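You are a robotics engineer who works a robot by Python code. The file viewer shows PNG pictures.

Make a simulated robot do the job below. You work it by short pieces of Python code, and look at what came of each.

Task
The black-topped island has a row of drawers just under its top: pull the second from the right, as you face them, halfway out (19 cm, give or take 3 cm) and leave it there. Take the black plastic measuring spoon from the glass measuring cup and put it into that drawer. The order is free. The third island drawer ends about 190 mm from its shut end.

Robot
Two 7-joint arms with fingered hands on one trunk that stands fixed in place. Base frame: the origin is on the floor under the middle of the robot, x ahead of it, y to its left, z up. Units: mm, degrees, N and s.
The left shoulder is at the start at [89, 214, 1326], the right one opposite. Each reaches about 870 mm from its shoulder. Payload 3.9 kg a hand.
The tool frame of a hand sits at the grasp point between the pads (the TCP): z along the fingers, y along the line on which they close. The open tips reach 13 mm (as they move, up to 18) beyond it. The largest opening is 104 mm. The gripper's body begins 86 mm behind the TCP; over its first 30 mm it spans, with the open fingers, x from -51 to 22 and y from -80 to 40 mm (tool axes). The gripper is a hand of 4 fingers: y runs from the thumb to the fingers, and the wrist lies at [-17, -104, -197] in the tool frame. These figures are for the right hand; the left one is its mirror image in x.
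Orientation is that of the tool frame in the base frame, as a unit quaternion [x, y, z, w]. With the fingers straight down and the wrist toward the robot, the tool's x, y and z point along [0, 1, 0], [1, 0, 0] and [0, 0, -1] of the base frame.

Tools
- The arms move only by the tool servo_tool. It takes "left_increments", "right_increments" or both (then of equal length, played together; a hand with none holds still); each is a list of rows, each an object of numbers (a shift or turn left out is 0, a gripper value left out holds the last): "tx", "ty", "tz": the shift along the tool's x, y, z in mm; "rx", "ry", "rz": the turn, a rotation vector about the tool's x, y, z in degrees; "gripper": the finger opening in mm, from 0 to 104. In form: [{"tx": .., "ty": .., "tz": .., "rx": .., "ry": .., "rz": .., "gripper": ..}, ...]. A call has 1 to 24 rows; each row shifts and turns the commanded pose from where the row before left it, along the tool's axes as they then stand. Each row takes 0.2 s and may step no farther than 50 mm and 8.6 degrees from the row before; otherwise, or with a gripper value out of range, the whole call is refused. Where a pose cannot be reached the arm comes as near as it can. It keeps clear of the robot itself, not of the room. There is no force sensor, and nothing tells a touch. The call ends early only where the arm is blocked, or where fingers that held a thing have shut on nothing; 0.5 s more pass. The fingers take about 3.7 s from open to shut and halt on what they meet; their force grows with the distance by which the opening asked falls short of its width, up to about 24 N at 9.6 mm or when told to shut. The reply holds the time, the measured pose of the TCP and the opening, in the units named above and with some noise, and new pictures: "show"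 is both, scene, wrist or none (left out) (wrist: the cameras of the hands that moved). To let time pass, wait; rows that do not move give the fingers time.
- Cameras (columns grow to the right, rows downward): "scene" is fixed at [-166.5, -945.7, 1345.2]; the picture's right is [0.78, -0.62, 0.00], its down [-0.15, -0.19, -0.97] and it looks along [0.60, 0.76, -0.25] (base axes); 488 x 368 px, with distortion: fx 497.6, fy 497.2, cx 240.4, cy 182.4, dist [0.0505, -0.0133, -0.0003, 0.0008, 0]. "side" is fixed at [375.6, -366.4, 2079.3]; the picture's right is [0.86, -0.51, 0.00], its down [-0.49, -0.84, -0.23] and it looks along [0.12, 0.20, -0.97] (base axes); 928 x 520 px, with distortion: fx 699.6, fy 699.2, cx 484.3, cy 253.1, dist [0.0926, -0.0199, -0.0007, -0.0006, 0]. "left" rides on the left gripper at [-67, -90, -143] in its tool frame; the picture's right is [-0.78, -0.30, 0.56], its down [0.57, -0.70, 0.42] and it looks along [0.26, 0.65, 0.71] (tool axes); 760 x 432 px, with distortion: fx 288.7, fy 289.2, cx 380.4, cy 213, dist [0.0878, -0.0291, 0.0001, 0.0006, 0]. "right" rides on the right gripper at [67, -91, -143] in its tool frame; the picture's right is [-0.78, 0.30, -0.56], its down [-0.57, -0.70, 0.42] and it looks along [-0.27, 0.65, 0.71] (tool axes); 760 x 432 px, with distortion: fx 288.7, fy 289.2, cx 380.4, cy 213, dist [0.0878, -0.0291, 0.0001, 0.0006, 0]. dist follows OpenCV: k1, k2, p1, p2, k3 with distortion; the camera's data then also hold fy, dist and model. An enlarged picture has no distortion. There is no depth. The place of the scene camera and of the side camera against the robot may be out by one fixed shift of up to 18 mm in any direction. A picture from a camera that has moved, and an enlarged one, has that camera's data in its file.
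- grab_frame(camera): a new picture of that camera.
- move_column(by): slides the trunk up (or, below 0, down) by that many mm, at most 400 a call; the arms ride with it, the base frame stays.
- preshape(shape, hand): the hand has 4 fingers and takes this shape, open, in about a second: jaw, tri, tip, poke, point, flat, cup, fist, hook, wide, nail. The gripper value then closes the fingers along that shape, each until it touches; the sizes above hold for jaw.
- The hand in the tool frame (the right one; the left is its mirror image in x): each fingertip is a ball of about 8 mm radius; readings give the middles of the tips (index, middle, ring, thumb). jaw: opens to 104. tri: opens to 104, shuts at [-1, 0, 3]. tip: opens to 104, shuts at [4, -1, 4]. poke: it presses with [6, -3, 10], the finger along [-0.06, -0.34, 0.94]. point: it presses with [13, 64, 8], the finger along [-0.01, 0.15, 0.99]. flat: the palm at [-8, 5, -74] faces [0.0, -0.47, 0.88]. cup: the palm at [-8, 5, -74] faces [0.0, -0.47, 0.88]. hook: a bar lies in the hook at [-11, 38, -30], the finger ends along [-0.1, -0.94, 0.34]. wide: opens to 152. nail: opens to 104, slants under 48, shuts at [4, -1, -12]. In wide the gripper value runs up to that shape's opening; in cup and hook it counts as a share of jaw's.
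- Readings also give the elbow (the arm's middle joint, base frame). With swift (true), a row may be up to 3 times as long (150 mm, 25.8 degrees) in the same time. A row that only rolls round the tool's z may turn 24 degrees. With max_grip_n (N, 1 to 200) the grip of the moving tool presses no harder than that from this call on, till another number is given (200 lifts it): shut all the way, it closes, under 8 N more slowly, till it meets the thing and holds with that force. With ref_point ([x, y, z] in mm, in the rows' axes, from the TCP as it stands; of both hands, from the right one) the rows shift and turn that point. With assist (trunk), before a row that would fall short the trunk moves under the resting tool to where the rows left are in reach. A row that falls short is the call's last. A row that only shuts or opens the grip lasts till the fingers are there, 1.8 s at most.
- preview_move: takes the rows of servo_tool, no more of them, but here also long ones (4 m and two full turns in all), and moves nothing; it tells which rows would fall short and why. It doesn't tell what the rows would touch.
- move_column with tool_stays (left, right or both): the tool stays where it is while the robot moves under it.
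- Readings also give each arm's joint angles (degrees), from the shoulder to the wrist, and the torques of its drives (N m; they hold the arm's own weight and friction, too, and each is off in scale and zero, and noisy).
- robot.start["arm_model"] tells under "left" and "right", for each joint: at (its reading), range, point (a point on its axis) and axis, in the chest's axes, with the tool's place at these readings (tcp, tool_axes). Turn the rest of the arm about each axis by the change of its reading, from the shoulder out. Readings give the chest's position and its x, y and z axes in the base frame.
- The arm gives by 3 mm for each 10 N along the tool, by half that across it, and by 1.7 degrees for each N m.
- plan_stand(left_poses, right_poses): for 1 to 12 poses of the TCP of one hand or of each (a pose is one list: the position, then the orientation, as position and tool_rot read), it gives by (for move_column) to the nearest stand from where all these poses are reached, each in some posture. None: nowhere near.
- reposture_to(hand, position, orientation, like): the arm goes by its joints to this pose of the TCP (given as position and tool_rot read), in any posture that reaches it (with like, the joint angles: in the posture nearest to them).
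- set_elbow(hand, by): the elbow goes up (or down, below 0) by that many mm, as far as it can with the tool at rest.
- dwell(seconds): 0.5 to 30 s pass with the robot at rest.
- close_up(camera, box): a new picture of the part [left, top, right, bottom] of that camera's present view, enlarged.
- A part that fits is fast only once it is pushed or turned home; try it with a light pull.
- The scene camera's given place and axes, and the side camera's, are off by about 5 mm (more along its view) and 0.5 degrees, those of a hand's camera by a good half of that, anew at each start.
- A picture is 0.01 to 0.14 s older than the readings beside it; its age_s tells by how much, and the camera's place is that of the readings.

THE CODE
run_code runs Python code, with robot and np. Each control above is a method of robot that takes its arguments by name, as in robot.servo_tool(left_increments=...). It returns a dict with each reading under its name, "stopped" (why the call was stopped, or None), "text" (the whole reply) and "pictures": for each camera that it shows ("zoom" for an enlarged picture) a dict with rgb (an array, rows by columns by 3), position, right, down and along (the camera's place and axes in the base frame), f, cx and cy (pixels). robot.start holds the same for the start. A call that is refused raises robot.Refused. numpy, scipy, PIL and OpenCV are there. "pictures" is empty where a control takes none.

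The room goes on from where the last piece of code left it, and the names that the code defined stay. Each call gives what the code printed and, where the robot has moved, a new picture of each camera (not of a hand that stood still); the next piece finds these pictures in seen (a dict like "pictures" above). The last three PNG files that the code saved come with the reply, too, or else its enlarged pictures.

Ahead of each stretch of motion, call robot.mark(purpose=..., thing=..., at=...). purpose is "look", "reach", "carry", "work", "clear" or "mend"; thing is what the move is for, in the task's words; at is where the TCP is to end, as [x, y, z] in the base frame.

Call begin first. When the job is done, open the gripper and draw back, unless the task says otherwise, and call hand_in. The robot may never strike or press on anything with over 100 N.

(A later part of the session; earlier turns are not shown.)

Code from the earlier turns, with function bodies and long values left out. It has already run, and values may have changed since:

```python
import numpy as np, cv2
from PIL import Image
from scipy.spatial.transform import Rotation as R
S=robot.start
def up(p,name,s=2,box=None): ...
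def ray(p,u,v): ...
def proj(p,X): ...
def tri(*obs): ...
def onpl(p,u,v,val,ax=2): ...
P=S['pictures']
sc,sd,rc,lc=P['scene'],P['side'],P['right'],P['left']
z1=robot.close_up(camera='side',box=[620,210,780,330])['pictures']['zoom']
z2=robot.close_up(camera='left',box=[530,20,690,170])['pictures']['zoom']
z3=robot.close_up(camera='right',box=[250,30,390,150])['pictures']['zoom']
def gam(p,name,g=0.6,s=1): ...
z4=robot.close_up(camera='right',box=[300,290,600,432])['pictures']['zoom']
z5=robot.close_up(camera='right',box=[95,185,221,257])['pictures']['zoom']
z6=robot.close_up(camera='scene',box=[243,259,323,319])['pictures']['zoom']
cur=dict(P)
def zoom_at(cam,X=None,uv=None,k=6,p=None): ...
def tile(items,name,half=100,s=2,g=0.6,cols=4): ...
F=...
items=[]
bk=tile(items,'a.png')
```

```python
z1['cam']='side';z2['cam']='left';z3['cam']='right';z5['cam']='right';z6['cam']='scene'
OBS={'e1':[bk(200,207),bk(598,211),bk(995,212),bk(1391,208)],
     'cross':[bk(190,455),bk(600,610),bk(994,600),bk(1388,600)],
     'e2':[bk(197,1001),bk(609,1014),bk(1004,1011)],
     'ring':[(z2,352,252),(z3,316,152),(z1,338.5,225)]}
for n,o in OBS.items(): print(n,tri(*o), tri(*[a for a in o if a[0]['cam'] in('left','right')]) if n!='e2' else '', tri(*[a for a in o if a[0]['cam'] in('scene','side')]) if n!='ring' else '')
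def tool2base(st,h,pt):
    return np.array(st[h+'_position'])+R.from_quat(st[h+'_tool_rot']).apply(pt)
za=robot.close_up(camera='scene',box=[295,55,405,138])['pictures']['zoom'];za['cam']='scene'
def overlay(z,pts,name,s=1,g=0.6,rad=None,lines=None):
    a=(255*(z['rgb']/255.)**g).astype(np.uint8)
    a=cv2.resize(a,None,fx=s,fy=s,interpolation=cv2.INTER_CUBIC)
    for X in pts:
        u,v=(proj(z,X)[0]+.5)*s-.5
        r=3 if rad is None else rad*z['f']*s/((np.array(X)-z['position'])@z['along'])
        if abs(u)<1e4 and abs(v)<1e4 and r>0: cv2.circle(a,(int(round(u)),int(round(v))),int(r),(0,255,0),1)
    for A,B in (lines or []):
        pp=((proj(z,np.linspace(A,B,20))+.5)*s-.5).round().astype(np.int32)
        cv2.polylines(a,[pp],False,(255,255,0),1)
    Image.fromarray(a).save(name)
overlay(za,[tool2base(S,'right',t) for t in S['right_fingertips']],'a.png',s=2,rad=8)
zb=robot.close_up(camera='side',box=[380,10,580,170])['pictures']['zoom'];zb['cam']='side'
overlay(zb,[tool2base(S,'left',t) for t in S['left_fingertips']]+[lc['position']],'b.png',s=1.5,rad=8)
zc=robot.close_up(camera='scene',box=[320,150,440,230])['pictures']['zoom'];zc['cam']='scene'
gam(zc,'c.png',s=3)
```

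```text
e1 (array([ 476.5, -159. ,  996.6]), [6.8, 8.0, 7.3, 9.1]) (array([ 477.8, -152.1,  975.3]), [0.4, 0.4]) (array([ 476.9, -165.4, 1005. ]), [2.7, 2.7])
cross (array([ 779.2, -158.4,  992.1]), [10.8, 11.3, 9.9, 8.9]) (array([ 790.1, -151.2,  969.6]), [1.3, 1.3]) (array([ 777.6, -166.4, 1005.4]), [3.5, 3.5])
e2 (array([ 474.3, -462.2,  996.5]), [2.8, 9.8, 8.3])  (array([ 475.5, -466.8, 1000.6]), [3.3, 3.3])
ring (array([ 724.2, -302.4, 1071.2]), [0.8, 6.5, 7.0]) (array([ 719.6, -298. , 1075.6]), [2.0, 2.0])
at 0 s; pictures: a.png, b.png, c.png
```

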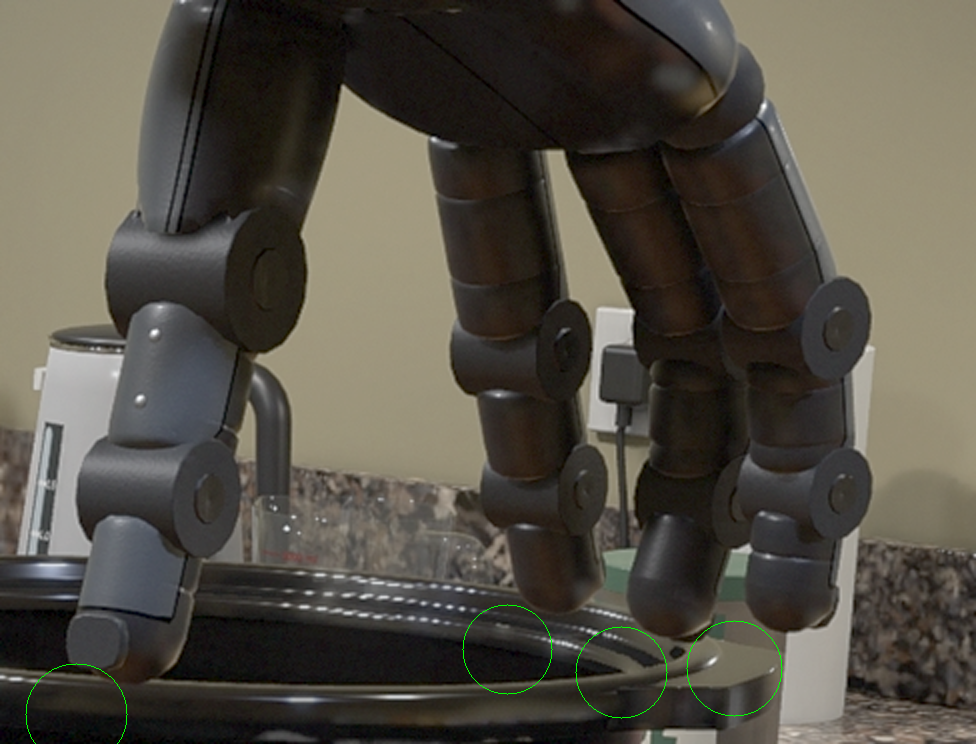

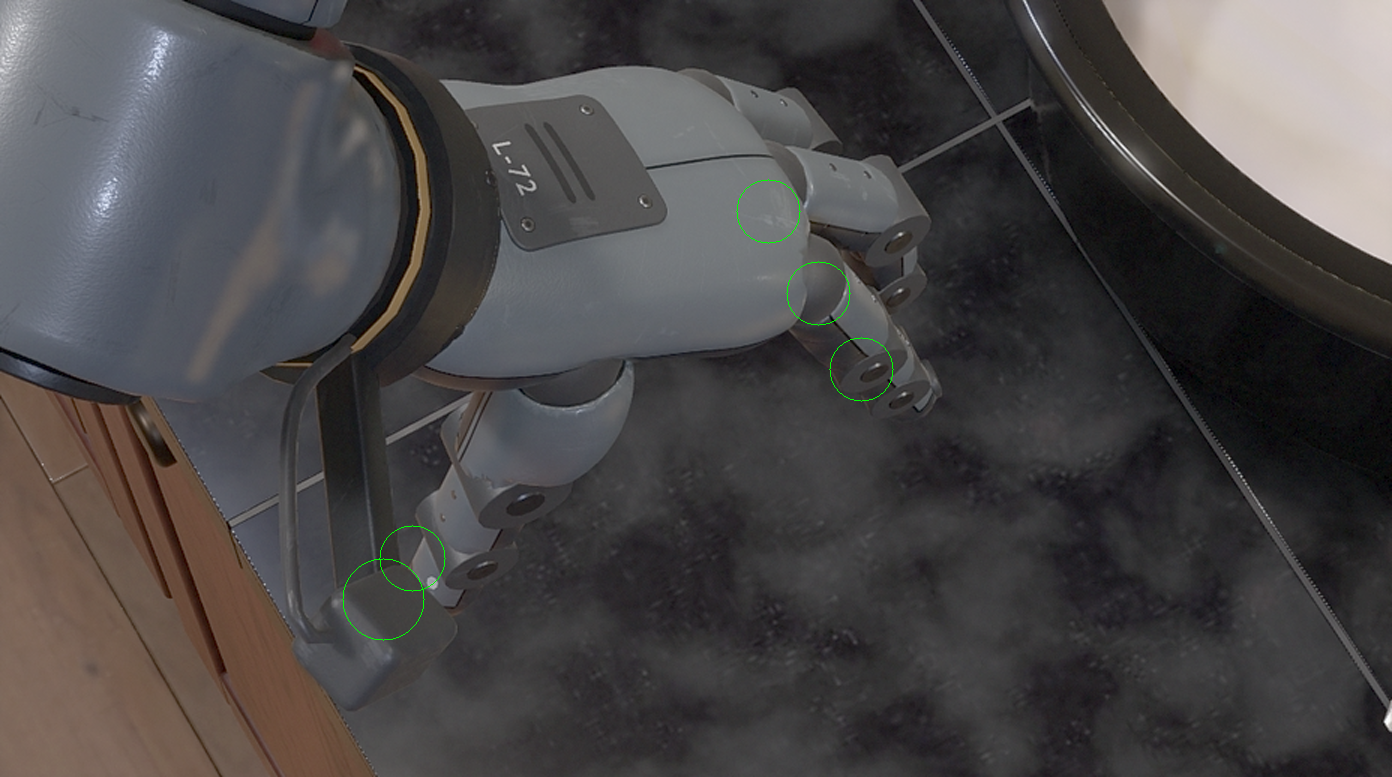

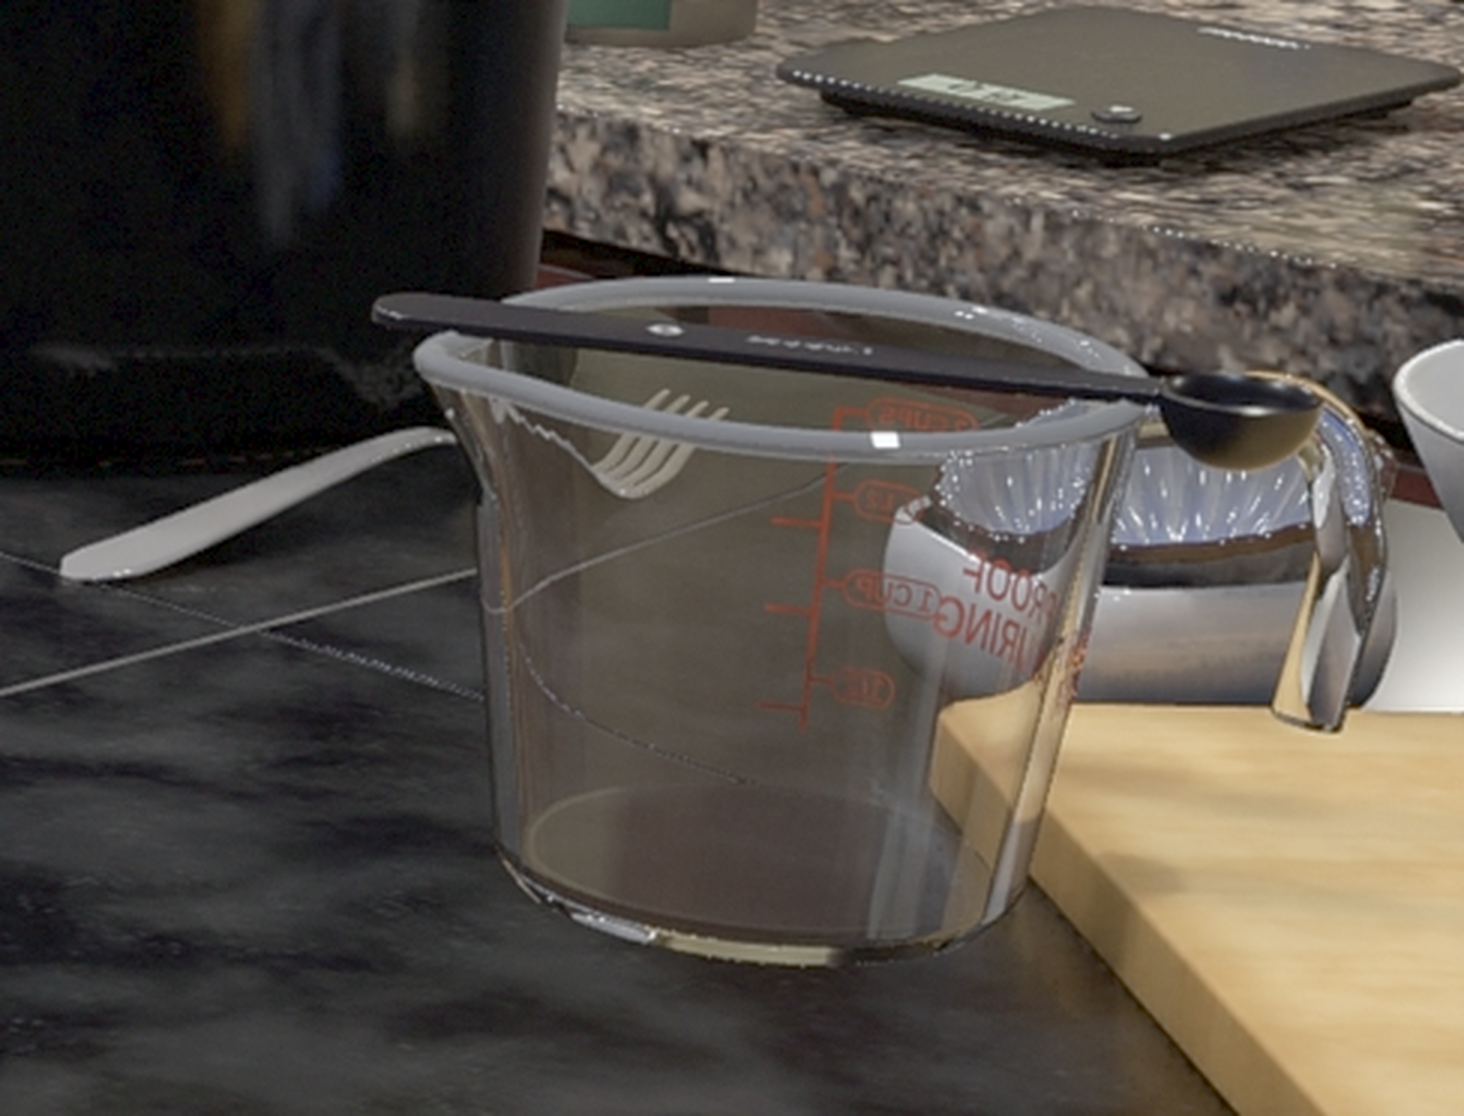

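```python
from scipy.optimize import least_squares
def sp(z,x,y,s): return (z,(x+.5)/s-.5,(y+.5)/s-.5)
OBS['ring'].append(sp(zc,665,330,3))
OBS['bowl']=[(z1,594,381),(z2,465,77),(z3,512,246),sp(zc,1241,394,3)]
OBS['end']=[(z1,204,146),(z2,297,346),(z3,194,96),sp(zc,378,301,3)]
KNOWN=[(tool2base(S,'right',S['right_fingertips'][i]),sp(za,x,y,2)) for i,(x,y) in enumerate([(557,567),(673,590),(792,585),(133,630)])]
CAMS=['scene','side','left','right']
PAR=np.zeros(27)
def corr(p,cam=None,par=None):
    par=PAR if par is None else par
    cam=cam or p['cam'];i=CAMS.index(cam)
    M=np.stack([p['right'],p['down'],p['along']],1)
    M2=M@R.from_rotvec(np.radians(par[6*i+3:6*i+6])).as_matrix()
    q=dict(p);q['position']=p['position']+M@par[6*i:6*i+3]+(par[24:27] if i<2 else 0)
    q['right'],q['down'],q['along']=M2.T;q['cam']=cam
    return q
PLANE=['e1','e2','cross']
def BA(verbose=True):
    global PAR,PTS
    names=list(OBS)
    x0=np.concatenate([PAR]+[tri(*OBS[n])[0] for n in names])
    def res(x):
        par=x[:27];pts=x[27:].reshape(-1,3);r=[]
        for i in range(4):
            r+=list(par[6*i:6*i+3]/(np.array([3,3,5]) if i<2 else np.array([1.7,1.7,2.5])))
            r+=list(par[6*i+3:6*i+6]/(0.35 if i<2 else 0.2))
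        r+=list(par[24:]/9)
        for n,X in zip(names,pts):
            for z,u,v in OBS[n]:
                q=corr(z,par=par);d=(X-q['position'])@q['along']
                sig=0.5 if n not in('end','bowl','knob') else 1.0
                r+=list((proj(q,X)[0]-[u,v])*d/q['f']/sig)
        for X,(z,u,v) in KNOWN:
            q=corr(z,par=par);d=(X-q['position'])@q['along']
            r+=list((proj(q,X)[0]-[u,v])*d/q['f']/1.5)
        zs=np.array([pts[names.index(n)][2] for n in PLANE]);r+=list((zs-zs.mean())/0.3)
        return np.array(r)
    s=least_squares(res,x0);PAR=s.x[:27];PTS=dict(zip(names,s.x[27:].reshape(-1,3)))
    sd_=np.sqrt(np.diag(np.linalg.inv(s.jac.T@s.jac)))[27:].reshape(-1,3)
    if verbose:
        print('cost',s.cost,len(s.fun)-len(x0));print(PAR[:24].reshape(4,6).round(2),PAR[24:].round(1))
        for n,e in zip(names,sd_): print(n,PTS[n].round(1),e.round(1),tri(*[(corr(z),u,v) for z,u,v in OBS[n]])[1])
BA()
print('knob face',tri((corr(z5),353,252),sp(corr(z6),453,385,2)))
print('knob head centre',tri((corr(z5),363,242),sp(corr(z6),471,380,2)))
print('knob base',tri((corr(z5),425,189),sp(corr(z6),560,347,2)))
```

```text
cost 10.86145733019571 39
[[-0.39 -0.44 -2.72 -0.7   0.1  -0.43]
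 [-0.32 -1.02  4.99  0.19 -0.1  -0.17]
 [ 0.74  0.35  2.02  0.04  0.05  0.18]
 [ 1.26 -1.12 -4.24  0.29 -0.01  0.04]] [-3.5  8.7 -7.6]
e1 [ 477.5 -150.5  981.1] [1.5 1.6 1.7] [0.2, 0.2, 0.2, 0.1]
cross [ 782.3 -150.9  981. ] [2.4 1.8 1.8] [0.2, 0.2, 0.1, 0.0]
e2 [ 476.7 -455.3  980.9] [1.5 1.3 1.7] [0.1, 0.2, 0.2]
ring [ 715.2 -295.3 1082.4] [1.9 1.4 1.4] [0.2, 0.0, 0.2, 0.1]
bowl [ 758.3 -381.8 1081.7] [2.1 1.5 1.6] [0.1, 0.4, 0.7, 0.2]
end [ 691.  -250.7 1082.9] [1.9 1.5 1.5] [0.4, 0.4, 0.2, 0.2]
knob face (array([ 479.7, -258.6,  857.4]), [0.2, 0.2])
knob head centre (array([ 483.5, -258.5,  857.1]), [0.1, 0.1])
knob base (array([ 503.4, -259.5,  857.4]), [0.2, 0.2])
at 0 s; pictures: none, as the robot has not moved
```

```python
for k in P: P[k]['cam']=k
scc,sdc,rcc,lcc=[corr(P[k]) for k in ['scene','side','right','left']]
print('front corners',[onpl(scc,u/3,v/3,503,0) for u,v in [(657,680),(657,838),(1185,925),(1165,1090)]])
print('counter under edge',onpl(scc,1077/3,864/3,477,0))
q=corr(z6);print('knob top/bot',onpl(*sp(q,465,291,2),484,0),onpl(*sp(q,478,471,2),484,0),'stem',onpl(*sp(q,557,306,2),502,0),onpl(*sp(q,568,390,2),502,0))
q=corr(z5);print('knob l/r',onpl(q,297,218,484,0),onpl(q,430,265,484,0))
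zk=zoom_at('side',uv=(510,340));zk['cam']='side'
overlay(corr(zk),[[479,-258.5,857],[503,-258.5,857]],'a.png',s=1.5)

def Rt(y,z):
    z=np.array(z,float);z/=np.linalg.norm(z);y=np.array(y,float);y-=z*(y@z);y/=np.linalg.norm(y)
    return R.from_matrix(np.stack([np.cross(y,z),y,z],1))
def pose(st,h='right'): return np.array(st[h+'_position'],float),R.from_quat(st[h+'_tool_rot'])
def rows_from(p0,R0,poses,grip=None):
    rows=[];p,Q=p0,R0
    for i,(p1,R1) in enumerate(poses):
        t=Q.inv().apply(p1-p);r=np.degrees((Q.inv()*R1).as_rotvec())
        d=dict(zip(['tx','ty','tz','rx','ry','rz'],[round(float(a),3) for a in list(t)+list(r)]))
        if grip is not None and grip[i] is not None: d['gripper']=float(grip[i])
        rows.append(d);p,Q=p1,R1
    return rows
def bez(C,s):
    C=[np.array(c,float) for c in C]
    while len(C)>1: C=[a*(1-s)+b*s for a,b in zip(C[:-1],C[1:])]
    return C[0]
def ease(n,a=0.25):
    t=(np.arange(n)+.5)/n;v=np.minimum(1,np.minimum(t,1-t)/a+0.15);return np.cumsum(v)/v.sum()
def slerp(R0,R1,s): return R0*R.from_rotvec((R0.inv()*R1).as_rotvec()*min(max(s,0),1))
def path(C,R0,R1,n,r0=0,r1=1,a=0.25):
    ss=np.linspace(0,1,400);pp=np.array([bez(C,s) for s in ss]);L=np.r_[0,np.cumsum(np.linalg.norm(np.diff(pp,axis=0),axis=1))]
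    return [(bez(C,np.interp(e*L[-1],L,ss)),slerp(R0,R1,(e-r0)/(r1-r0))) for e in ease(n,a)]
def mx(rows): return max(np.linalg.norm([r['tx'],r['ty'],r['tz']]) for r in rows).round(1),max(np.linalg.norm([r['rx'],r['ry'],r['rz']]) for r in rows).round(1)
p0,R0=pose(S)
for phi in [45,60,75,90,-90]:
    Rk=Rt([0,np.sin(np.radians(phi)),np.cos(np.radians(phi))],[1,0,0])
    ps=path([p0,[350,-400,1050],[320,-258.5,857],[430,-258.5,857]],R0,Rk,18,r1=0.92)+[(np.array([487,-258.5,857]),Rk),(np.array([390,-258.5,857]),Rk),(np.array([297,-258.5,857]),Rk),(np.array([255,-258.5,857]),Rk)]
    rows=rows_from(p0,R0,ps)
    r=robot.preview_move(right_increments=rows)
    print(phi,mx(rows[:18]),r['text'])
```

```text
front corners [array([503. , -12.9, 919.3]), array([503. , -12.1, 778.9]), array([ 503. , -511.2,  920. ]), array([ 503. , -507.8,  813.6])]
counter under edge [ 477.  -455.7  942.6]
knob top/bot [ 484.  -256.   872.5] [ 484.  -260.6  840.8] stem [ 502.  -260.   865.8] [ 502.  -263.4  851.4]
knob l/r [ 484.  -240.6  846.3] [ 484.  -275.5  865.1]
45 (np.float64(32.1), np.float64(7.3)) right hand would fall short: row 4, 5, 6, 7, 8, 9, 10, 11, 12, 13, 14, 15, 16, 17, 18, 19, 20, 21, 22 (row 4: joint 4 at its end (1 is at the shoulder); short by 27.0 mm and 6.0 degrees; another posture of the arm reaches the last pose; with assist the robot looks for a place from which the rows are in reach)
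right fingertips at the last pose, as now bent (base frame): [[259.0, -209.0, 890.0], [260.0, -224.0, 907.0], [256.0, -242.0, 923.0], [257.0, -301.0, 815.0]]
60 (np.float64(32.1), np.float64(7.7)) right hand would fall short: row 4, 5, 6, 7, 8, 9, 10, 11, 12, 13, 14, 15, 16, 17, 18, 19, 20, 21, 22 (row 4: joint 4 at its end (1 is at the shoulder); short by 27.0 mm and 6.0 degrees; another posture of the arm reaches the last pose; with assist the robot looks for a place from which the rows are in reach)
right fingertips at the last pose, as now bent (base frame): [[259.0, -201.0, 876.0], [260.0, -212.0, 897.0], [256.0, -225.0, 917.0], [257.0, -310.0, 827.0]]
75 (np.float64(32.1), np.float64(8.2)) right hand would fall short: row 4, 5, 6, 7, 8, 9, 10, 11, 12, 13, 14, 15, 16, 17, 18, 19, 20, 21, 22 (row 4: joint 4 at its end (1 is at the shoulder); short by 27.0 mm and 7.0 degrees; another posture of the arm reaches the last pose; with assist the robot looks for a place from which the rows are in reach)
right fingertips at the last pose, as now bent (base frame): [[259.0, -199.0, 861.0], [260.0, -204.0, 883.0], [256.0, -211.0, 906.0], [257.0, -317.0, 841.0]]
90 (np.float64(32.1), np.float64(8.8)) right hand would fall short: row 4, 5, 6, 7, 8, 9, 10, 11, 12, 13, 14, 15, 16, 17, 18, 19, 20, 21, 22 (row 4: joint 4 at its end (1 is at the shoulder); short by 27.0 mm and 7.0 degrees; another posture of the arm reaches the last pose; with assist the robot looks for a place from which the rows are in reach)
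right fingertips at the last pose, as now bent (base frame): [[259.0, -200.0, 845.0], [260.0, -199.0, 868.0], [256.0, -200.0, 892.0], [257.0, -319.0, 857.0]]
-90 (np.float64(32.1), np.float64(8.8)) right hand would fall short: row 4, 5, 6, 7, 8, 9, 10, 11, 12, 13, 14, 15, 16, 17, 18, 19, 20, 21, 22 (row 4: joint 4 at its end (1 is at the shoulder); short by 14.0 mm and 4.0 degrees; another posture of the arm reaches the last pose; with assist the robot looks for a place from which the rows are in reach)
right fingertips at the last pose, as now bent (base frame): [[259.0, -318.0, 869.0], [260.0, -319.0, 846.0], [256.0, -318.0, 822.0], [257.0, -199.0, 857.0]]
at 0 s; pictures: scene, side, a.png
```

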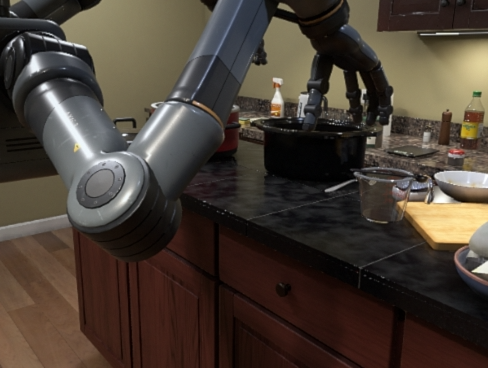

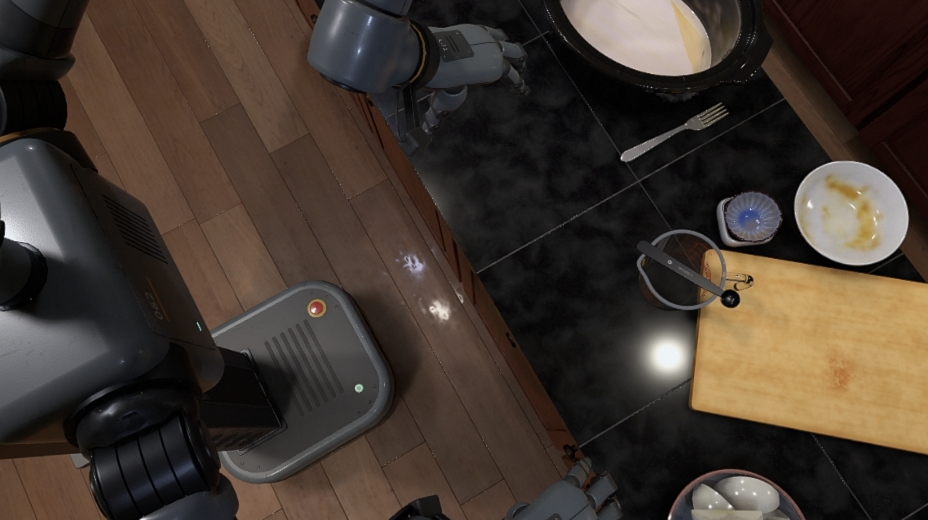

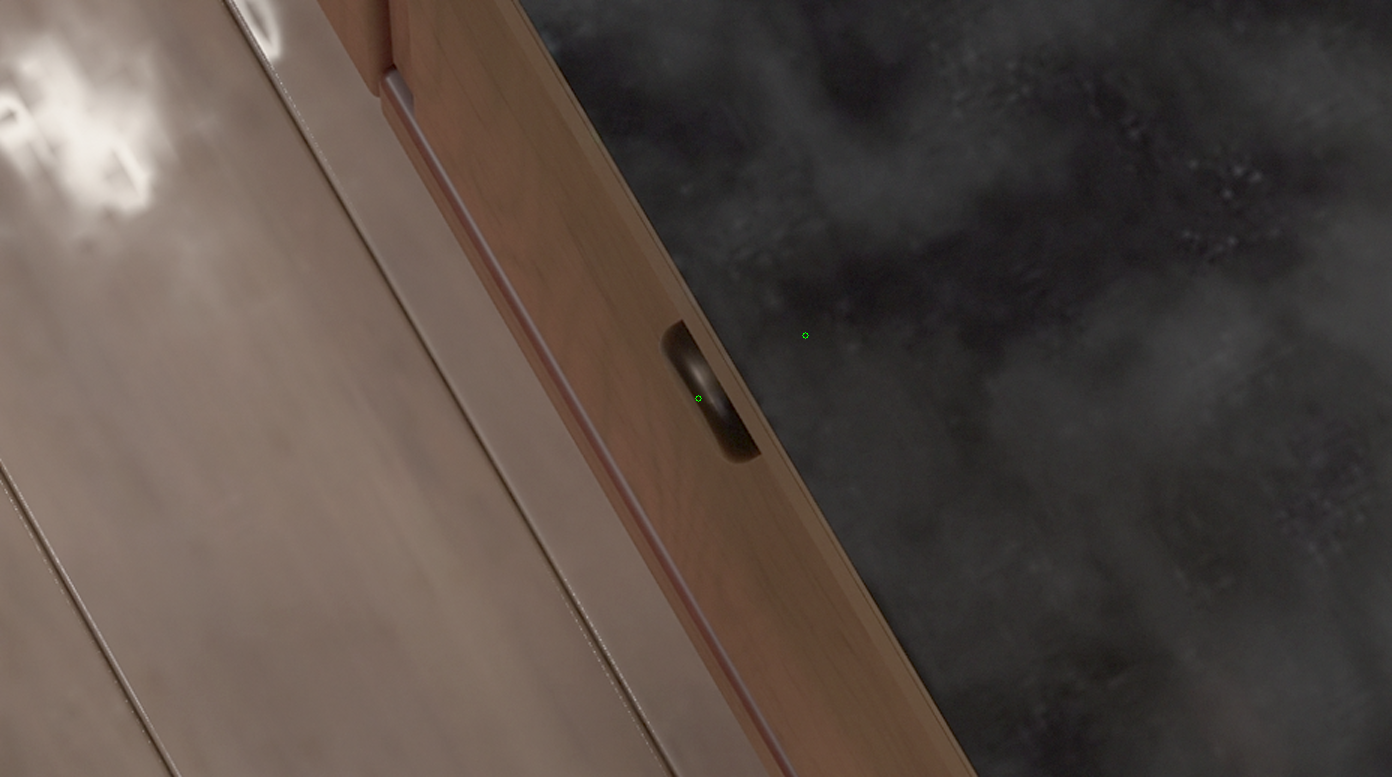

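```python
WR=np.array([-17,-104,-197.])
AM=S['arm_model']['right']
def fk(q,st=S,all_=False):
    T=np.eye(4);pts=[]
    for i in range(7):
        a=np.array(AM['axis'][i]);pt=np.array(AM['point'][i])
        pts.append(T[:3,:3]@pt+T[:3,3])
        M=R.from_rotvec(a/np.linalg.norm(a)*np.radians(q[i]-AM['at'][i])).as_matrix()
        E=np.eye(4);E[:3,:3]=M;E[:3,3]=pt-M@pt;T=T@E
    c=np.array(st['chest position'])
    p=T[:3,:3]@AM['tcp']+T[:3,3]+c;Q=R.from_matrix(T[:3,:3]@np.array(AM['tool_axes']).T)
    return (p,Q,np.array(pts)+c) if all_ else (p,Q)
lo,hi=np.array(AM['range']).T
def ik(p,Q,q0,st=S):
    def f(q):
        a,B=fk(q,st);return np.r_[a-p,5*np.degrees((B.inv()*Q).as_rotvec()),0.02*(q-q0),0.5*((q-(lo+hi)/2)/((hi-lo)/2))**5]
    s=least_squares(f,np.clip(q0,lo+.1,hi-.1),bounds=(lo,hi));return s.x,np.linalg.norm(s.fun[:6])
def wpath(p0,R0,mids,p1,R1,n,ref=WR,**k):
    ps=path([p0+R0.apply(ref)]+mids+[np.array(p1)+R1.apply(ref)],R0,R1,n,**k)
    return [(w-Q.apply(ref),Q) for w,Q in ps]
for phi in [60,75,90]:
    Rk=Rt([0,np.sin(np.radians(phi)),np.cos(np.radians(phi))],[1,0,0])
    ps=wpath(p0,R0,[[250,-570,1300],[130,-380,900]],[440,-258.5,857],Rk,20)
    ex=[(np.array([x,-258.5,857]),Rk) for x in (487,390,297,255)]
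    rows=rows_from(p0,R0,ps+ex)
    r=robot.preview_move(right_increments=rows)
    print(phi,mx(rows[:20]),r['text'])
    q=np.array(S['right_joint angles'])
    for i,(p,Q) in enumerate(ps+ex):
        q,e=ik(p,Q,q)
        if i%2==1 or i>19: print('  ',p.round(),q.round(),round(e,1),fk(q,all_=True)[2][3].round())
```

```text
60 (np.float64(33.8), np.float64(6.4)) every row is in reach
right fingertips at the last pose, as now bent (base frame): [[259.0, -202.0, 876.0], [260.0, -212.0, 896.0], [256.0, -225.0, 917.0], [257.0, -311.0, 827.0]]
   [ 396. -477. 1220.] [-18.  59.  52. 133.  76. -93.  10.] 0.0 [  19. -482. 1174.]
   [ 403. -493. 1178.] [-24.  50.  50. 135.  69. -81.  -2.] 0.0 [ -13. -454. 1141.]
   [ 409. -491. 1125.] [-29.  37.  43. 138.  62. -66. -18.] 0.0 [ -48. -405. 1102.]
   [ 414. -473. 1077.] [-34.  25.  36. 139.  61. -50. -39.] 0.0 [ -78. -352. 1080.]
   [ 415. -443. 1032.] [-38.  17.  30. 138.  73. -38. -67.] 0.0 [-102. -308. 1075.]
   [ 414. -405.  989.] [ -38.    6.   28.  132.   94.  -41. -105.] 0.0 [ -99. -255. 1060.]
   [ 412. -360.  945.] [ -36.   -3.   28.  122.  109.  -53. -136.] 0.0 [ -81. -210. 1047.]
   [ 413. -310.  900.] [ -31.   -7.   28.  108.  117.  -66. -160.] 0.0 [ -55. -192. 1036.]
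   [ 426. -273.  868.] [ -20.  -15.   37.   97.  110.  -81. -172.] 0.0 [-1.000e+00 -1.640e+02  1.022e+03]
   [ 440. -258.  857.] [  -6.  -23.   54.   93.   97.  -95. -172.] 11.4 [  60. -133. 1022.]
   [ 487. -258.  857.] [   4.  -23.   60.   89.   91.  -94. -172.] 12.2 [ 102. -134. 1023.]
   [ 390. -258.  857.] [ -15.  -23.   50.   97.  103.  -96. -172.] 13.4 [  22. -130. 1027.]
   [ 297. -258.  857.] [ -28.  -23.   49.  100.  111. -103. -172.] 21.1 [ -31. -125. 1043.]
   [ 255. -258.  857.] [ -32.  -23.   50.  100.  114. -107. -172.] 25.2 [ -47. -123. 1050.]
75 (np.float64(35.2), np.float64(6.8)) every row is in reach
right fingertips at the last pose, as now bent (base frame): [[259.0, -198.0, 861.0], [260.0, -203.0, 883.0], [256.0, -210.0, 906.0], [257.0, -316.0, 841.0]]
   [ 395. -478. 1221.] [-18.  59.  52. 133.  76. -93.  10.] 0.0 [  19. -482. 1175.]
   [ 401. -495. 1180.] [-24.  50.  50. 135.  69. -82.  -4.] 0.0 [ -13. -457. 1144.]
   [ 407. -495. 1127.] [-29.  38.  44. 138.  62. -67. -22.] 0.0 [ -48. -411. 1108.]
   [ 411. -478. 1079.] [-34.  27.  37. 139.  62. -52. -43.] 0.0 [ -79. -361. 1087.]
   [ 413. -449. 1035.] [-39.  20.  30. 138.  71. -40. -70.] 0.0 [-103. -320. 1081.]
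   [ 411. -410.  991.] [ -40.   11.   27.  133.   90.  -40. -107.] 0.0 [-107. -274. 1069.]
   [ 409. -364.  946.] [ -38.    1.   26.  125.  104.  -51. -140.] 0.0 [ -93. -228. 1054.]
   [ 410. -312.  900.] [ -33.   -4.   25.  113.  110.  -63. -166.] 0.0 [ -69. -204. 1041.]
   [ 424. -273.  867.] [ -16.  -23.   45.  106.   92.  -87. -172.] 17.7 [  23. -129. 1027.]
   [ 440. -258.  857.] [ -13.  -22.   43.  105.   90.  -88. -172.] 37.5 [  34. -134. 1024.]
   [ 487. -258.  857.] [ -10.  -17.   39.  100.   90.  -81. -172.] 35.1 [  49. -157. 1016.]
   [ 390. -258.  857.] [ -19.  -23.   44.  108.   94.  -92. -172.] 41.6 [   6. -127. 1031.]
   [ 297. -258.  857.] [ -30.  -23.   46.  111.  102. -100. -172.] 54.0 [ -41. -123. 1047.]
   [ 255. -258.  857.] [ -34.  -23.   48.  111.  106. -105. -172.] 60.6 [ -54. -122. 1054.]
90 (np.float64(36.5), np.float64(7.3)) every row is in reach
right fingertips at the last pose, as now bent (base frame): [[259.0, -200.0, 845.0], [260.0, -199.0, 868.0], [256.0, -200.0, 892.0], [257.0, -319.0, 857.0]]
   [ 394. -478. 1221.] [-18.  59.  52. 133.  76. -93.   9.] 0.0 [  19. -483. 1176.]
   [ 399. -497. 1180.] [-24.  51.  50. 135.  69. -82.  -5.] 0.0 [ -13. -459. 1148.]
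   [ 404. -499. 1128.] [-30.  40.  45. 138.  63. -68. -24.] 0.0 [ -49. -417. 1114.]
   [ 408. -484. 1081.] [-35.  30.  38. 139.  62. -54. -46.] 0.0 [ -80. -371. 1094.]
   [ 409. -455. 1035.] [-40.  23.  31. 139.  69. -42. -74.] 0.0 [-106. -332. 1089.]
   [ 408. -417.  991.] [ -42.   15.   26.  135.   86.  -39. -109.] 0.0 [-115. -295. 1081.]
   [ 406. -370.  945.] [ -40.    6.   23.  128.   99.  -47. -144.] 0.0 [-106. -251. 1065.]
   [ 407. -316.  897.] [ -36.   -0.   21.  117.  104.  -57. -171.] 0.0 [ -85. -221. 1049.]
   [ 422. -275.  864.] [ -28.  -10.   25.  115.   90.  -69. -172.] 38.6 [ -39. -178. 1031.]
   [ 440. -258.  857.] [ -28.   -3.   18.  114.   90.  -63. -172.] 53.8 [ -42. -209. 1029.]
   [ 487. -258.  857.] [ -22.    0.   16.  109.   90.  -58. -172.] 46.6 [ -12. -229. 1019.]
   [ 390. -258.  857.] [ -33.   -9.   22.  119.   90.  -71. -172.] 63.6 [ -62. -181. 1041.]
   [ 297. -258.  857.] [ -35.  -23.   38.  123.   91.  -94. -172.] 84.2 [ -57. -118. 1056.]
   [ 255. -258.  857.] [ -38.  -23.   42.  123.   96.  -99. -172.] 93.7 [ -69. -117. 1063.]
at 0 s; pictures: scene, side
```

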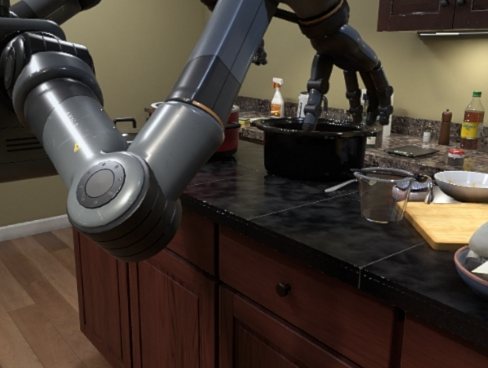

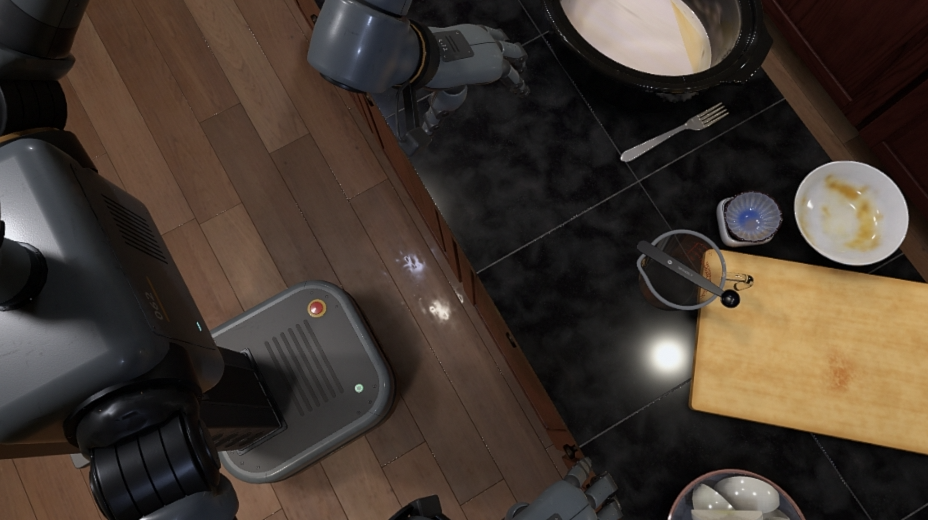

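```python
Rs=Rt([0.89,0.457,0],[0,0,-1])
def Rknob(phi,th=0):
    return R.from_euler('y',th,degrees=True)*Rt([0,np.sin(np.radians(phi)),np.cos(np.radians(phi))],[1,0,0])
for phi,th in [(30,0),(45,0),(90,0),(90,15),(-60,0),(-90,0),(-90,20),(-120,0),(-150,0)]:
    Rk=Rknob(phi,th)
    wend=np.array([440,-258.5,857])+Rk.apply(WR)
    ps=wpath(p0,R0,[[250,-590,1250],wend+[-100,-30,20]],[440,-258.5,857],Rk,12)
    ex=[(np.array([x,-258.5,857]),Rk) for x in (487,390,297,260)]
    bk_=wpath(ex[-1][0],Rk,[[100,-330,950],[380,-450,1150],[500,-400,1400]],[725,-315,1140],Rs,8,r0=0.1)
    rows=rows_from(p0,R0,ps+ex+bk_)
    r=robot.preview_move(right_increments=rows)
    print(phi,th,r['text'].split('\n')[0])
    q=np.array(S['right_joint angles'])
    for i,(p,Q) in enumerate(ps+ex+bk_):
        q,e=ik(p,Q,q)
        if i in(5,12,15,19,23): print('  ',p.round(),q.round(),round(e,1),fk(q,all_=True)[2][3].round())
print(r.keys())
```

```text
30 0 every row is in reach
   [ 430. -448. 1016.] [-34.  13.  30. 132.  75. -36. -59.] 0.0 [ -81. -290. 1056.]
   [ 487. -258.  857.] [  -6.  -10.   39.   71.  128.  -84. -167.] 0.0 [  63. -194. 1009.]
   [ 260. -258.  857.] [ -36.  -14.   36.   84.  137. -101. -165.] 0.0 [ -74. -158. 1051.]
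   [ 509. -327. 1053.] [-18.   1.  20. 135.  58. -50. -64.] 0.0 [   4. -236. 1015.]
   [ 725. -315. 1140.] [ 53.  28.   4.  70.  39. -90. -20.] 0.0 [ 331. -320. 1181.]
45 0 every row is in reach
   [ 428. -456. 1020.] [-34.  15.  31. 133.  76. -39. -65.] 0.0 [ -81. -301. 1059.]
   [ 487. -258.  857.] [  -7.  -11.   41.   78.  117.  -84. -172.] 0.0 [  61. -186. 1010.]
   [ 260. -258.  857.] [ -36.  -18.   41.   91.  126. -103. -172.] 0.0 [ -67. -142. 1052.]
   [ 510. -329. 1050.] [-15.  -2.  22. 135.  56. -57. -73.] 0.0 [  22. -222. 1011.]
   [ 725. -315. 1140.] [ 53.  25.   8.  69.  35. -91. -23.] 0.0 [ 335. -306. 1179.]
90 0 every row is in reach
   [ 417. -473. 1031.] [-36.  23.  33. 135.  71. -44. -76.] 0.0 [ -91. -337. 1081.]
   [ 487. -258.  857.] [ -22.    0.   16.  109.   90.  -58. -172.] 46.6 [ -12. -229. 1019.]
   [ 260. -258.  857.] [ -38.  -23.   41.  124.   95.  -98. -172.] 92.5 [ -68. -117. 1063.]
   [ 515. -344. 1037.] [ -6.  -5.  24. 134.  45. -74. -93.] 0.0 [  65. -212. 1008.]
   [ 725. -315. 1140.] [ 56.  18.  17.  67.  24. -94. -28.] 0.0 [ 344. -275. 1180.]
90 15 every row is in reach
   [ 405. -461. 1031.] [-36.  25.  34. 136.  70. -53. -69.] 0.0 [ -87. -348. 1084.]
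   [ 487. -258.  857.] [ -23.    9.    9.  108.   89.  -51. -164.] 0.0 [ -23. -269. 1026.]
   [ 260. -258.  857.] [ -51.  -16.   25.  128.   90.  -82. -172.] 37.7 [-122. -134. 1092.]
   [ 509. -337. 1029.] [ -6.   2.  21. 133.  45. -78. -82.] 0.0 [  66. -247. 1009.]
   [ 725. -315. 1140.] [ 55.  21.  13.  68.  29. -93. -25.] 0.0 [ 340. -290. 1179.]
-60 0 every row is in reach
   [ 430. -394. 1011.] [-35.  -1.  17. 138.  39. -32.   3.] 0.0 [ -79. -218. 1046.]
   [ 487. -258.  857.] [-15.  -1. -18.  78.  47.  64.  18.] 0.0 [  20. -211. 1012.]
   [ 260. -258.  857.] [-46.   8. -29.  91.  40.  80.  27.] 0.0 [-128. -227. 1080.]
   [ 508. -332. 1062.] [-27.  15.   6. 133.  28. -23.  19.] 0.0 [ -42. -294. 1038.]
   [ 725. -315. 1140.] [ 52.  45. -17.  73.  61. -79. -10.] 0.0 [ 310. -382. 1212.]
-90 0 right hand would fall short: row 8, 9, 10, 11, 12, 13, 14, 15, 16, 17, 18, 19 (row 8: the arm would meet the robot's body; short by 20.0 mm and 6.0 degrees; another posture of the arm reaches the last pose; with assist the robot looks for a place from which the rows are in reach)
   [ 425. -382. 1018.] [-34.  -4.  16. 141.  30. -41.  24.] 0.0 [ -72. -203. 1043.]
   [ 487. -258.  857.] [-23. -11. -11.  92.  57.  43.  26.] 0.0 [  -9. -158. 1026.]
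   [ 260. -258.  857.] [-54.   5. -29. 105.  51.  61.  42.] 0.0 [-158. -205. 1108.]
   [ 511. -334. 1062.] [-23.   7.   9. 134.  27. -35.  32.] 0.0 [ -21. -260. 1024.]
   [ 725. -315. 1140.] [ 52.  42. -14.  72.  58. -81. -12.] 0.0 [ 313. -375. 1206.]
-90 20 right hand would fall short: row 10, 11, 12, 13, 14, 15, 16, 17, 18, 19 (row 10: joint 7 at its end (1 is at the shoulder); short by 12.0 mm and 3.0 degrees; another posture of the arm reaches the last pose; with assist the robot looks for a place from which the rows are in reach)
   [ 409. -399. 1014.] [-34.   1.  15. 142.  17. -50.  34.] 0.0 [ -73. -225. 1043.]
   [ 487. -258.  857.] [-25.  -5. -13.  93. -90. -42. 172.] 29.7 [ -25. -186. 1025.]
   [ 260. -258.  857.] [-61.   4. -25. 118. -90. -43. 172.] 93.6 [-179. -193. 1135.]
   [ 510. -358. 1035.] [-32.  72.  -7. 123. -28. -29. 137.] 0.0 [  -3. -495. 1220.]
   [ 725. -315. 1140.] [ 60.  60. -42.  75.  81. -65.  -5.] 0.0 [ 295. -422. 1274.]
-120 0 right hand would fall short: row 8, 9, 10, 11, 12, 13, 14, 15, 16, 17, 18, 19 (row 8: the arm would meet the robot's body; short by 4.0 mm and 1.0 degrees; another posture of the arm reaches the last pose; with assist the robot looks for a place from which the rows are in reach)
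   [ 416. -376. 1025.] [-35.   2.  16. 143.  26. -49.  47.] 0.0 [ -80. -229. 1047.]
   [ 487. -258.  857.] [-26.  -1. -13. 107. 105.  38.  14.] 0.0 [ -33. -209. 1026.]
   [ 260. -258.  857.] [-56.  20. -32. 121.  82.  53.  46.] 0.0 [-172. -272. 1132.]
   [ 515. -331. 1060.] [-32. 102.   3. 132. 161.  35.  -2.] 0.0 [  73. -509. 1352.]
   [ 725. -315. 1140.] [-66. 147.  55.  79. 131. -31. -12.] 47.6 [ 245. -397. 1435.]
-150 0 right hand would fall short: row 9, 10, 11, 12, 13, 14, 15, 16, 17, 18 (row 9: the arm would meet the robot's body; short by 5.0 mm and 2.0 degrees; another posture of the arm reaches the last pose; with assist the robot looks for a place from which the rows are in reach)
   [ 402. -374. 1028.] [-43.  24.  16. 144.  33. -49.  78.] 0.0 [-118. -328. 1097.]
   [ 487. -258.  857.] [-30. -23.  -4. 101. -44. -17. 172.] 13.8 [ -22. -104. 1049.]
   [ 260. -258.  857.] [-66. -23. -11. 109. -27.  11. 156.] 35.0 [-134.  -72. 1143.]
   [ 515. -318. 1059.] [-31.  69.  -5. 127.  -3. -21. 148.] 0.0 [  -5. -489. 1205.]
   [ 725. -315. 1140.] [ 60.  60. -41.  75.  81. -66.  -5.] 0.0 [ 296. -422. 1273.]
dict_keys(['stopped', 'text', 'right hand would fall short', 'right fingertips at the last pose, as now bent (base frame)', 'pictures'])
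at 0 s; pictures: scene, side
```

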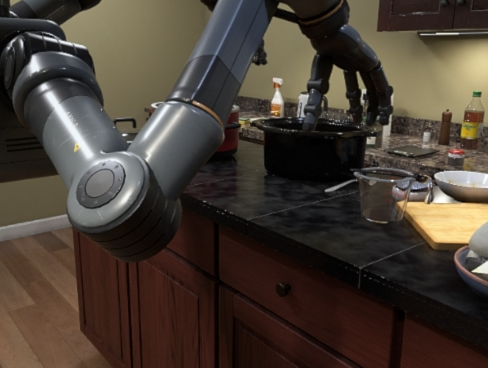

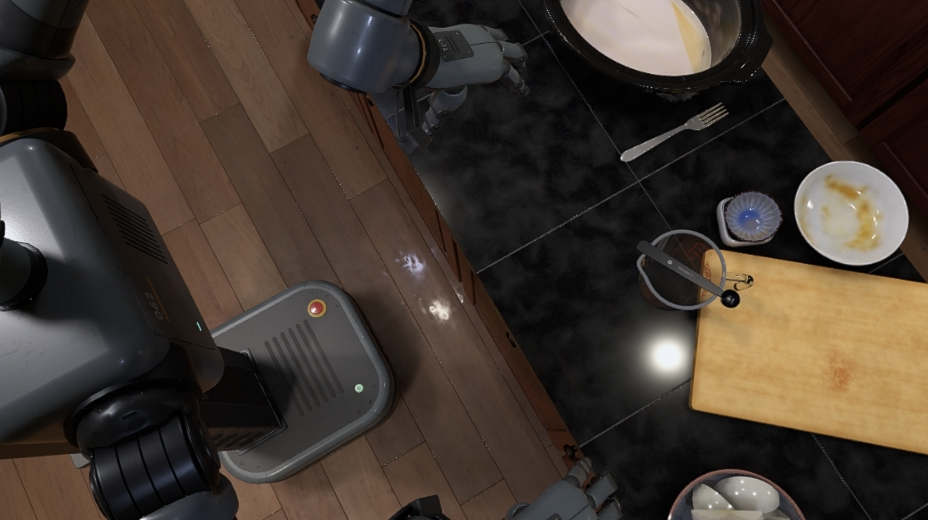

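```python
Rk=Rknob(-45)
KN=np.array([479.5,-258.7,857.2])
off=Rk.apply([2,0,0])   # knob axis between index and middle
pre=np.array([445,KN[1],KN[2]])+off
wend=pre+Rk.apply(WR)
ps=wpath(p0,R0,[[265,-560,1180],wend+[-100,-20,30]],pre,Rk,22)
ex=[(np.array([x,pre[1],pre[2]]),Rk) for x in (487,260)]
rows=rows_from(p0,R0,ps+ex)
print(mx(rows[:22]),robot.preview_move(right_increments=rows)['text'])
q=np.array(S['right_joint angles'])
HP=np.array([[x,y,z] for x in(-51,25) for y in(-69,75) for z in(-60,18)])
for i,(p,Q) in enumerate(ps+ex):
    q,e=ik(p,Q,q);h=p+Q.apply(HP)
    print(p.round(),q.round(),round(e,1),'maxx',h[:,0].max().round(),'z',h[:,2].min().round(),h[:,2].max().round())
```

```text
(np.float64(29.6), np.float64(5.5)) every row is in reach
right fingertips at the last pose, as now bent (base frame): [[264.0, -291.0, 909.0], [265.0, -308.0, 893.0], [261.0, -324.0, 875.0], [262.0, -215.0, 816.0]]
[ 395. -464. 1231.] [-15.  61.  52. 133.  77. -97.  16.] 0.0 maxx 470.0 z 1211.0 1293.0
[ 400. -467. 1218.] [-18.  59.  51. 134.  75. -93.  16.] 0.0 maxx 476.0 z 1195.0 1282.0
[ 406. -469. 1199.] [-20.  55.  49. 135.  72. -88.  15.] 0.0 maxx 484.0 z 1172.0 1268.0
[ 414. -470. 1175.] [-22.  50.  46. 136.  67. -82.  15.] 0.0 maxx 493.0 z 1142.0 1248.0
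[ 422. -466. 1147.] [-24.  44.  42. 137.  61. -74.  14.] 0.0 maxx 501.0 z 1107.0 1226.0
[ 429. -460. 1119.] [-26.  37.  38. 138.  55. -67.  13.] 0.0 maxx 508.0 z 1073.0 1203.0
[ 435. -450. 1094.] [-27.  30.  33. 139.  49. -59.  12.] 0.0 maxx 513.0 z 1041.0 1181.0
[ 439. -439. 1070.] [-29.  23.  28. 139.  44. -52.  10.] 0.0 maxx 516.0 z 1011.0 1161.0
[ 442. -426. 1047.] [-31.  16.  24. 138.  40. -44.   7.] 0.0 maxx 517.0 z 983.0 1141.0
[ 443. -413. 1026.] [-33.  10.  19. 137.  39. -35.   3.] 0.0 maxx 515.0 z 957.0 1122.0
[ 443. -398. 1007.] [-35.   6.  15. 135.  40. -26.  -0.] 0.0 maxx 512.0 z 933.0 1104.0
[ 442. -383.  988.] [-38.   5.  10. 132.  42. -15.  -3.] 0.0 maxx 507.0 z 910.0 1085.0
[ 440. -367.  970.] [-41.   7.   5. 128.  45.  -3.  -5.] 0.0 maxx 501.0 z 889.0 1067.0
[ 437. -351.  953.] [-42.  10.  -1. 124.  45.  10.  -3.] 0.0 maxx 493.0 z 869.0 1048.0
[ 434. -335.  936.] [-41.  11.  -7. 118.  44.  23.  -1.] 0.0 maxx 484.0 z 850.0 1029.0
[ 430. -318.  919.] [-39.  12. -12. 112.  42.  34.   1.] 0.0 maxx 474.0 z 832.0 1009.0
[ 426. -301.  902.] [-36.  11. -16. 105.  41.  44.   4.] 0.0 maxx 464.0 z 815.0 988.0
[ 424. -285.  886.] [-32.   9. -19.  97.  40.  54.   6.] 0.0 maxx 456.0 z 798.0 968.0
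[ 425. -271.  873.] [-28.   8. -21.  89.  39.  62.   8.] 0.0 maxx 452.0 z 786.0 951.0
[ 430. -262.  863.] [-24.   6. -22.  83.  40.  68.  10.] 0.0 maxx 453.0 z 777.0 938.0
[ 438. -258.  859.] [-21.   5. -23.  79.  41.  71.  11.] 0.0 maxx 458.0 z 774.0 931.0
[ 445. -257.  859.] [-19.   5. -23.  77.  41.  73.  11.] 0.0 maxx 463.0 z 774.0 929.0
[ 487. -257.  859.] [-12.   4. -21.  72.  43.  71.  11.] 0.0 maxx 505.0 z 774.0 929.0
[ 260. -257.  859.] [-42.  10. -30.  85.  36.  87.  17.] 0.0 maxx 278.0 z 774.0 929.0
at 0 s; pictures: scene, side
```

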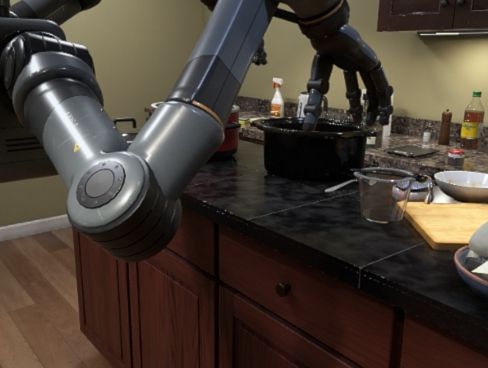

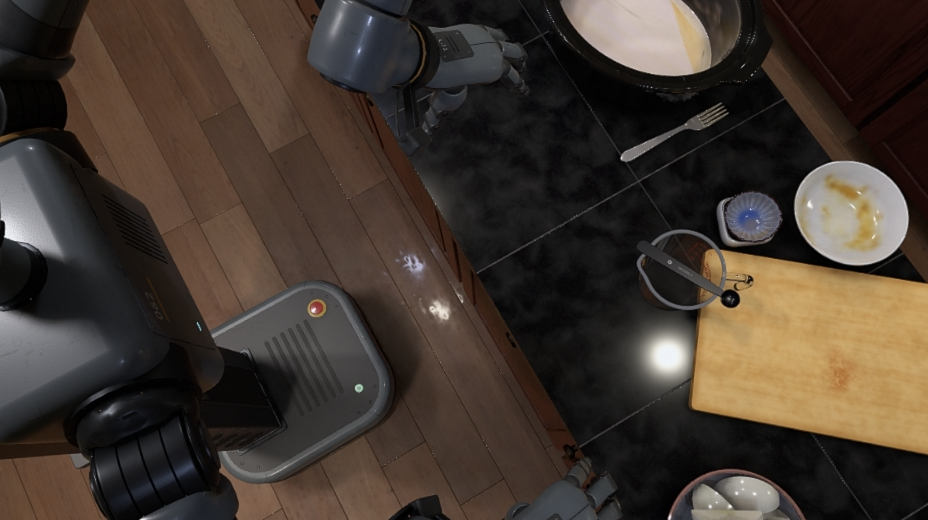

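```python
ps=wpath(p0,R0,[[215,-620,1170],wend+[-150,-20,50]],pre,Rk,22)
rows=rows_from(p0,R0,ps+ex)
print(mx(rows[:22]),robot.preview_move(right_increments=rows)['text'])
q=np.array(S['right_joint angles'])
for i,(p,Q) in enumerate(ps+ex):
    q,e=ik(p,Q,q);h=p+Q.apply(HP)
    print(p.round(),q.round(),round(e,1),'maxx',h[:,0].max().round(),'z',h[:,2].min().round(),h[:,2].max().round())
```

```text
(np.float64(29.3), np.float64(5.5)) every row is in reach
right fingertips at the last pose, as now bent (base frame): [[263.0, -291.0, 909.0], [264.0, -308.0, 893.0], [260.0, -324.0, 876.0], [262.0, -215.0, 816.0]]
[ 393. -466. 1232.] [-16.  61.  52. 133.  78. -97.  16.] 0.0 maxx 468.0 z 1212.0 1293.0
[ 395. -472. 1219.] [-18.  58.  52. 133.  76. -93.  15.] 0.0 maxx 472.0 z 1196.0 1284.0
[ 398. -479. 1201.] [-21.  54.  51. 134.  73. -89.  14.] 0.0 maxx 476.0 z 1173.0 1269.0
[ 401. -485. 1177.] [-23.  49.  50. 135.  69. -83.  12.] 0.0 maxx 479.0 z 1144.0 1250.0
[ 404. -486. 1148.] [-25.  41.  47. 136.  65. -76.   9.] 0.0 maxx 483.0 z 1108.0 1226.0
[ 405. -483. 1119.] [-27.  34.  43. 138.  60. -69.   7.] 0.0 maxx 484.0 z 1072.0 1202.0
[ 406. -475. 1091.] [-29.  26.  40. 138.  56. -62.   4.] 0.0 maxx 485.0 z 1039.0 1179.0
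[ 407. -464. 1066.] [-31.  18.  36. 139.  53. -55.   0.] 0.0 maxx 484.0 z 1007.0 1157.0
[ 407. -451. 1042.] [-33.  11.  32. 139.  52. -47.  -4.] 0.0 maxx 482.0 z 978.0 1136.0
[ 406. -435. 1021.] [-36.   5.  28. 138.  54. -39. -10.] 0.0 maxx 478.0 z 951.0 1116.0
[ 405. -418. 1000.] [-39.   1.  23. 137.  59. -31. -17.] 0.0 maxx 474.0 z 926.0 1097.0
[ 403. -400.  981.] [-43.   0.  19. 135.  69. -22. -27.] 0.0 maxx 468.0 z 903.0 1078.0
[ 401. -380.  963.] [-43.  -6.  20. 132.  90. -22. -49.] 0.0 maxx 462.0 z 882.0 1059.0
[ 400. -360.  945.] [-42. -15.  23. 127. 107. -28. -69.] 0.0 maxx 455.0 z 862.0 1041.0
[ 398. -340.  929.] [-41. -20.  24. 121. 121. -34. -85.] 0.0 maxx 448.0 z 843.0 1022.0
[ 397. -320.  912.] [-40. -22.  24. 113. 135. -40. -98.] 0.0 maxx 442.0 z 825.0 1002.0
[ 399. -299.  896.] [ -37.  -23.   24.  104.  146.  -46. -109.] 0.0 maxx 437.0 z 808.0 982.0
[ 404. -280.  880.] [ -34.  -23.   24.   95.  154.  -53. -117.] 0.0 maxx 436.0 z 793.0 962.0
[ 413. -266.  869.] [ -29.  -23.   25.   86.  159.  -59. -121.] 0.0 maxx 440.0 z 782.0 947.0
[ 426. -259.  862.] [ -24.  -22.   27.   79.  162.  -64. -124.] 0.0 maxx 448.0 z 776.0 936.0
[ 437. -257.  859.] [ -20.  -22.   29.   75.  163.  -66. -125.] 0.0 maxx 457.0 z 774.0 931.0
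[ 445. -257.  859.] [ -17.  -22.   30.   72.  164.  -68. -125.] 0.0 maxx 463.0 z 774.0 929.0
[ 487. -257.  859.] [ -10.  -21.   34.   67.  163.  -67. -127.] 0.0 maxx 505.0 z 774.0 929.0
[ 260. -257.  859.] [ -43.  -23.   26.   80.  164.  -81. -114.] 10.6 maxx 278.0 z 774.0 929.0
at 0 s; pictures: scene, side
```

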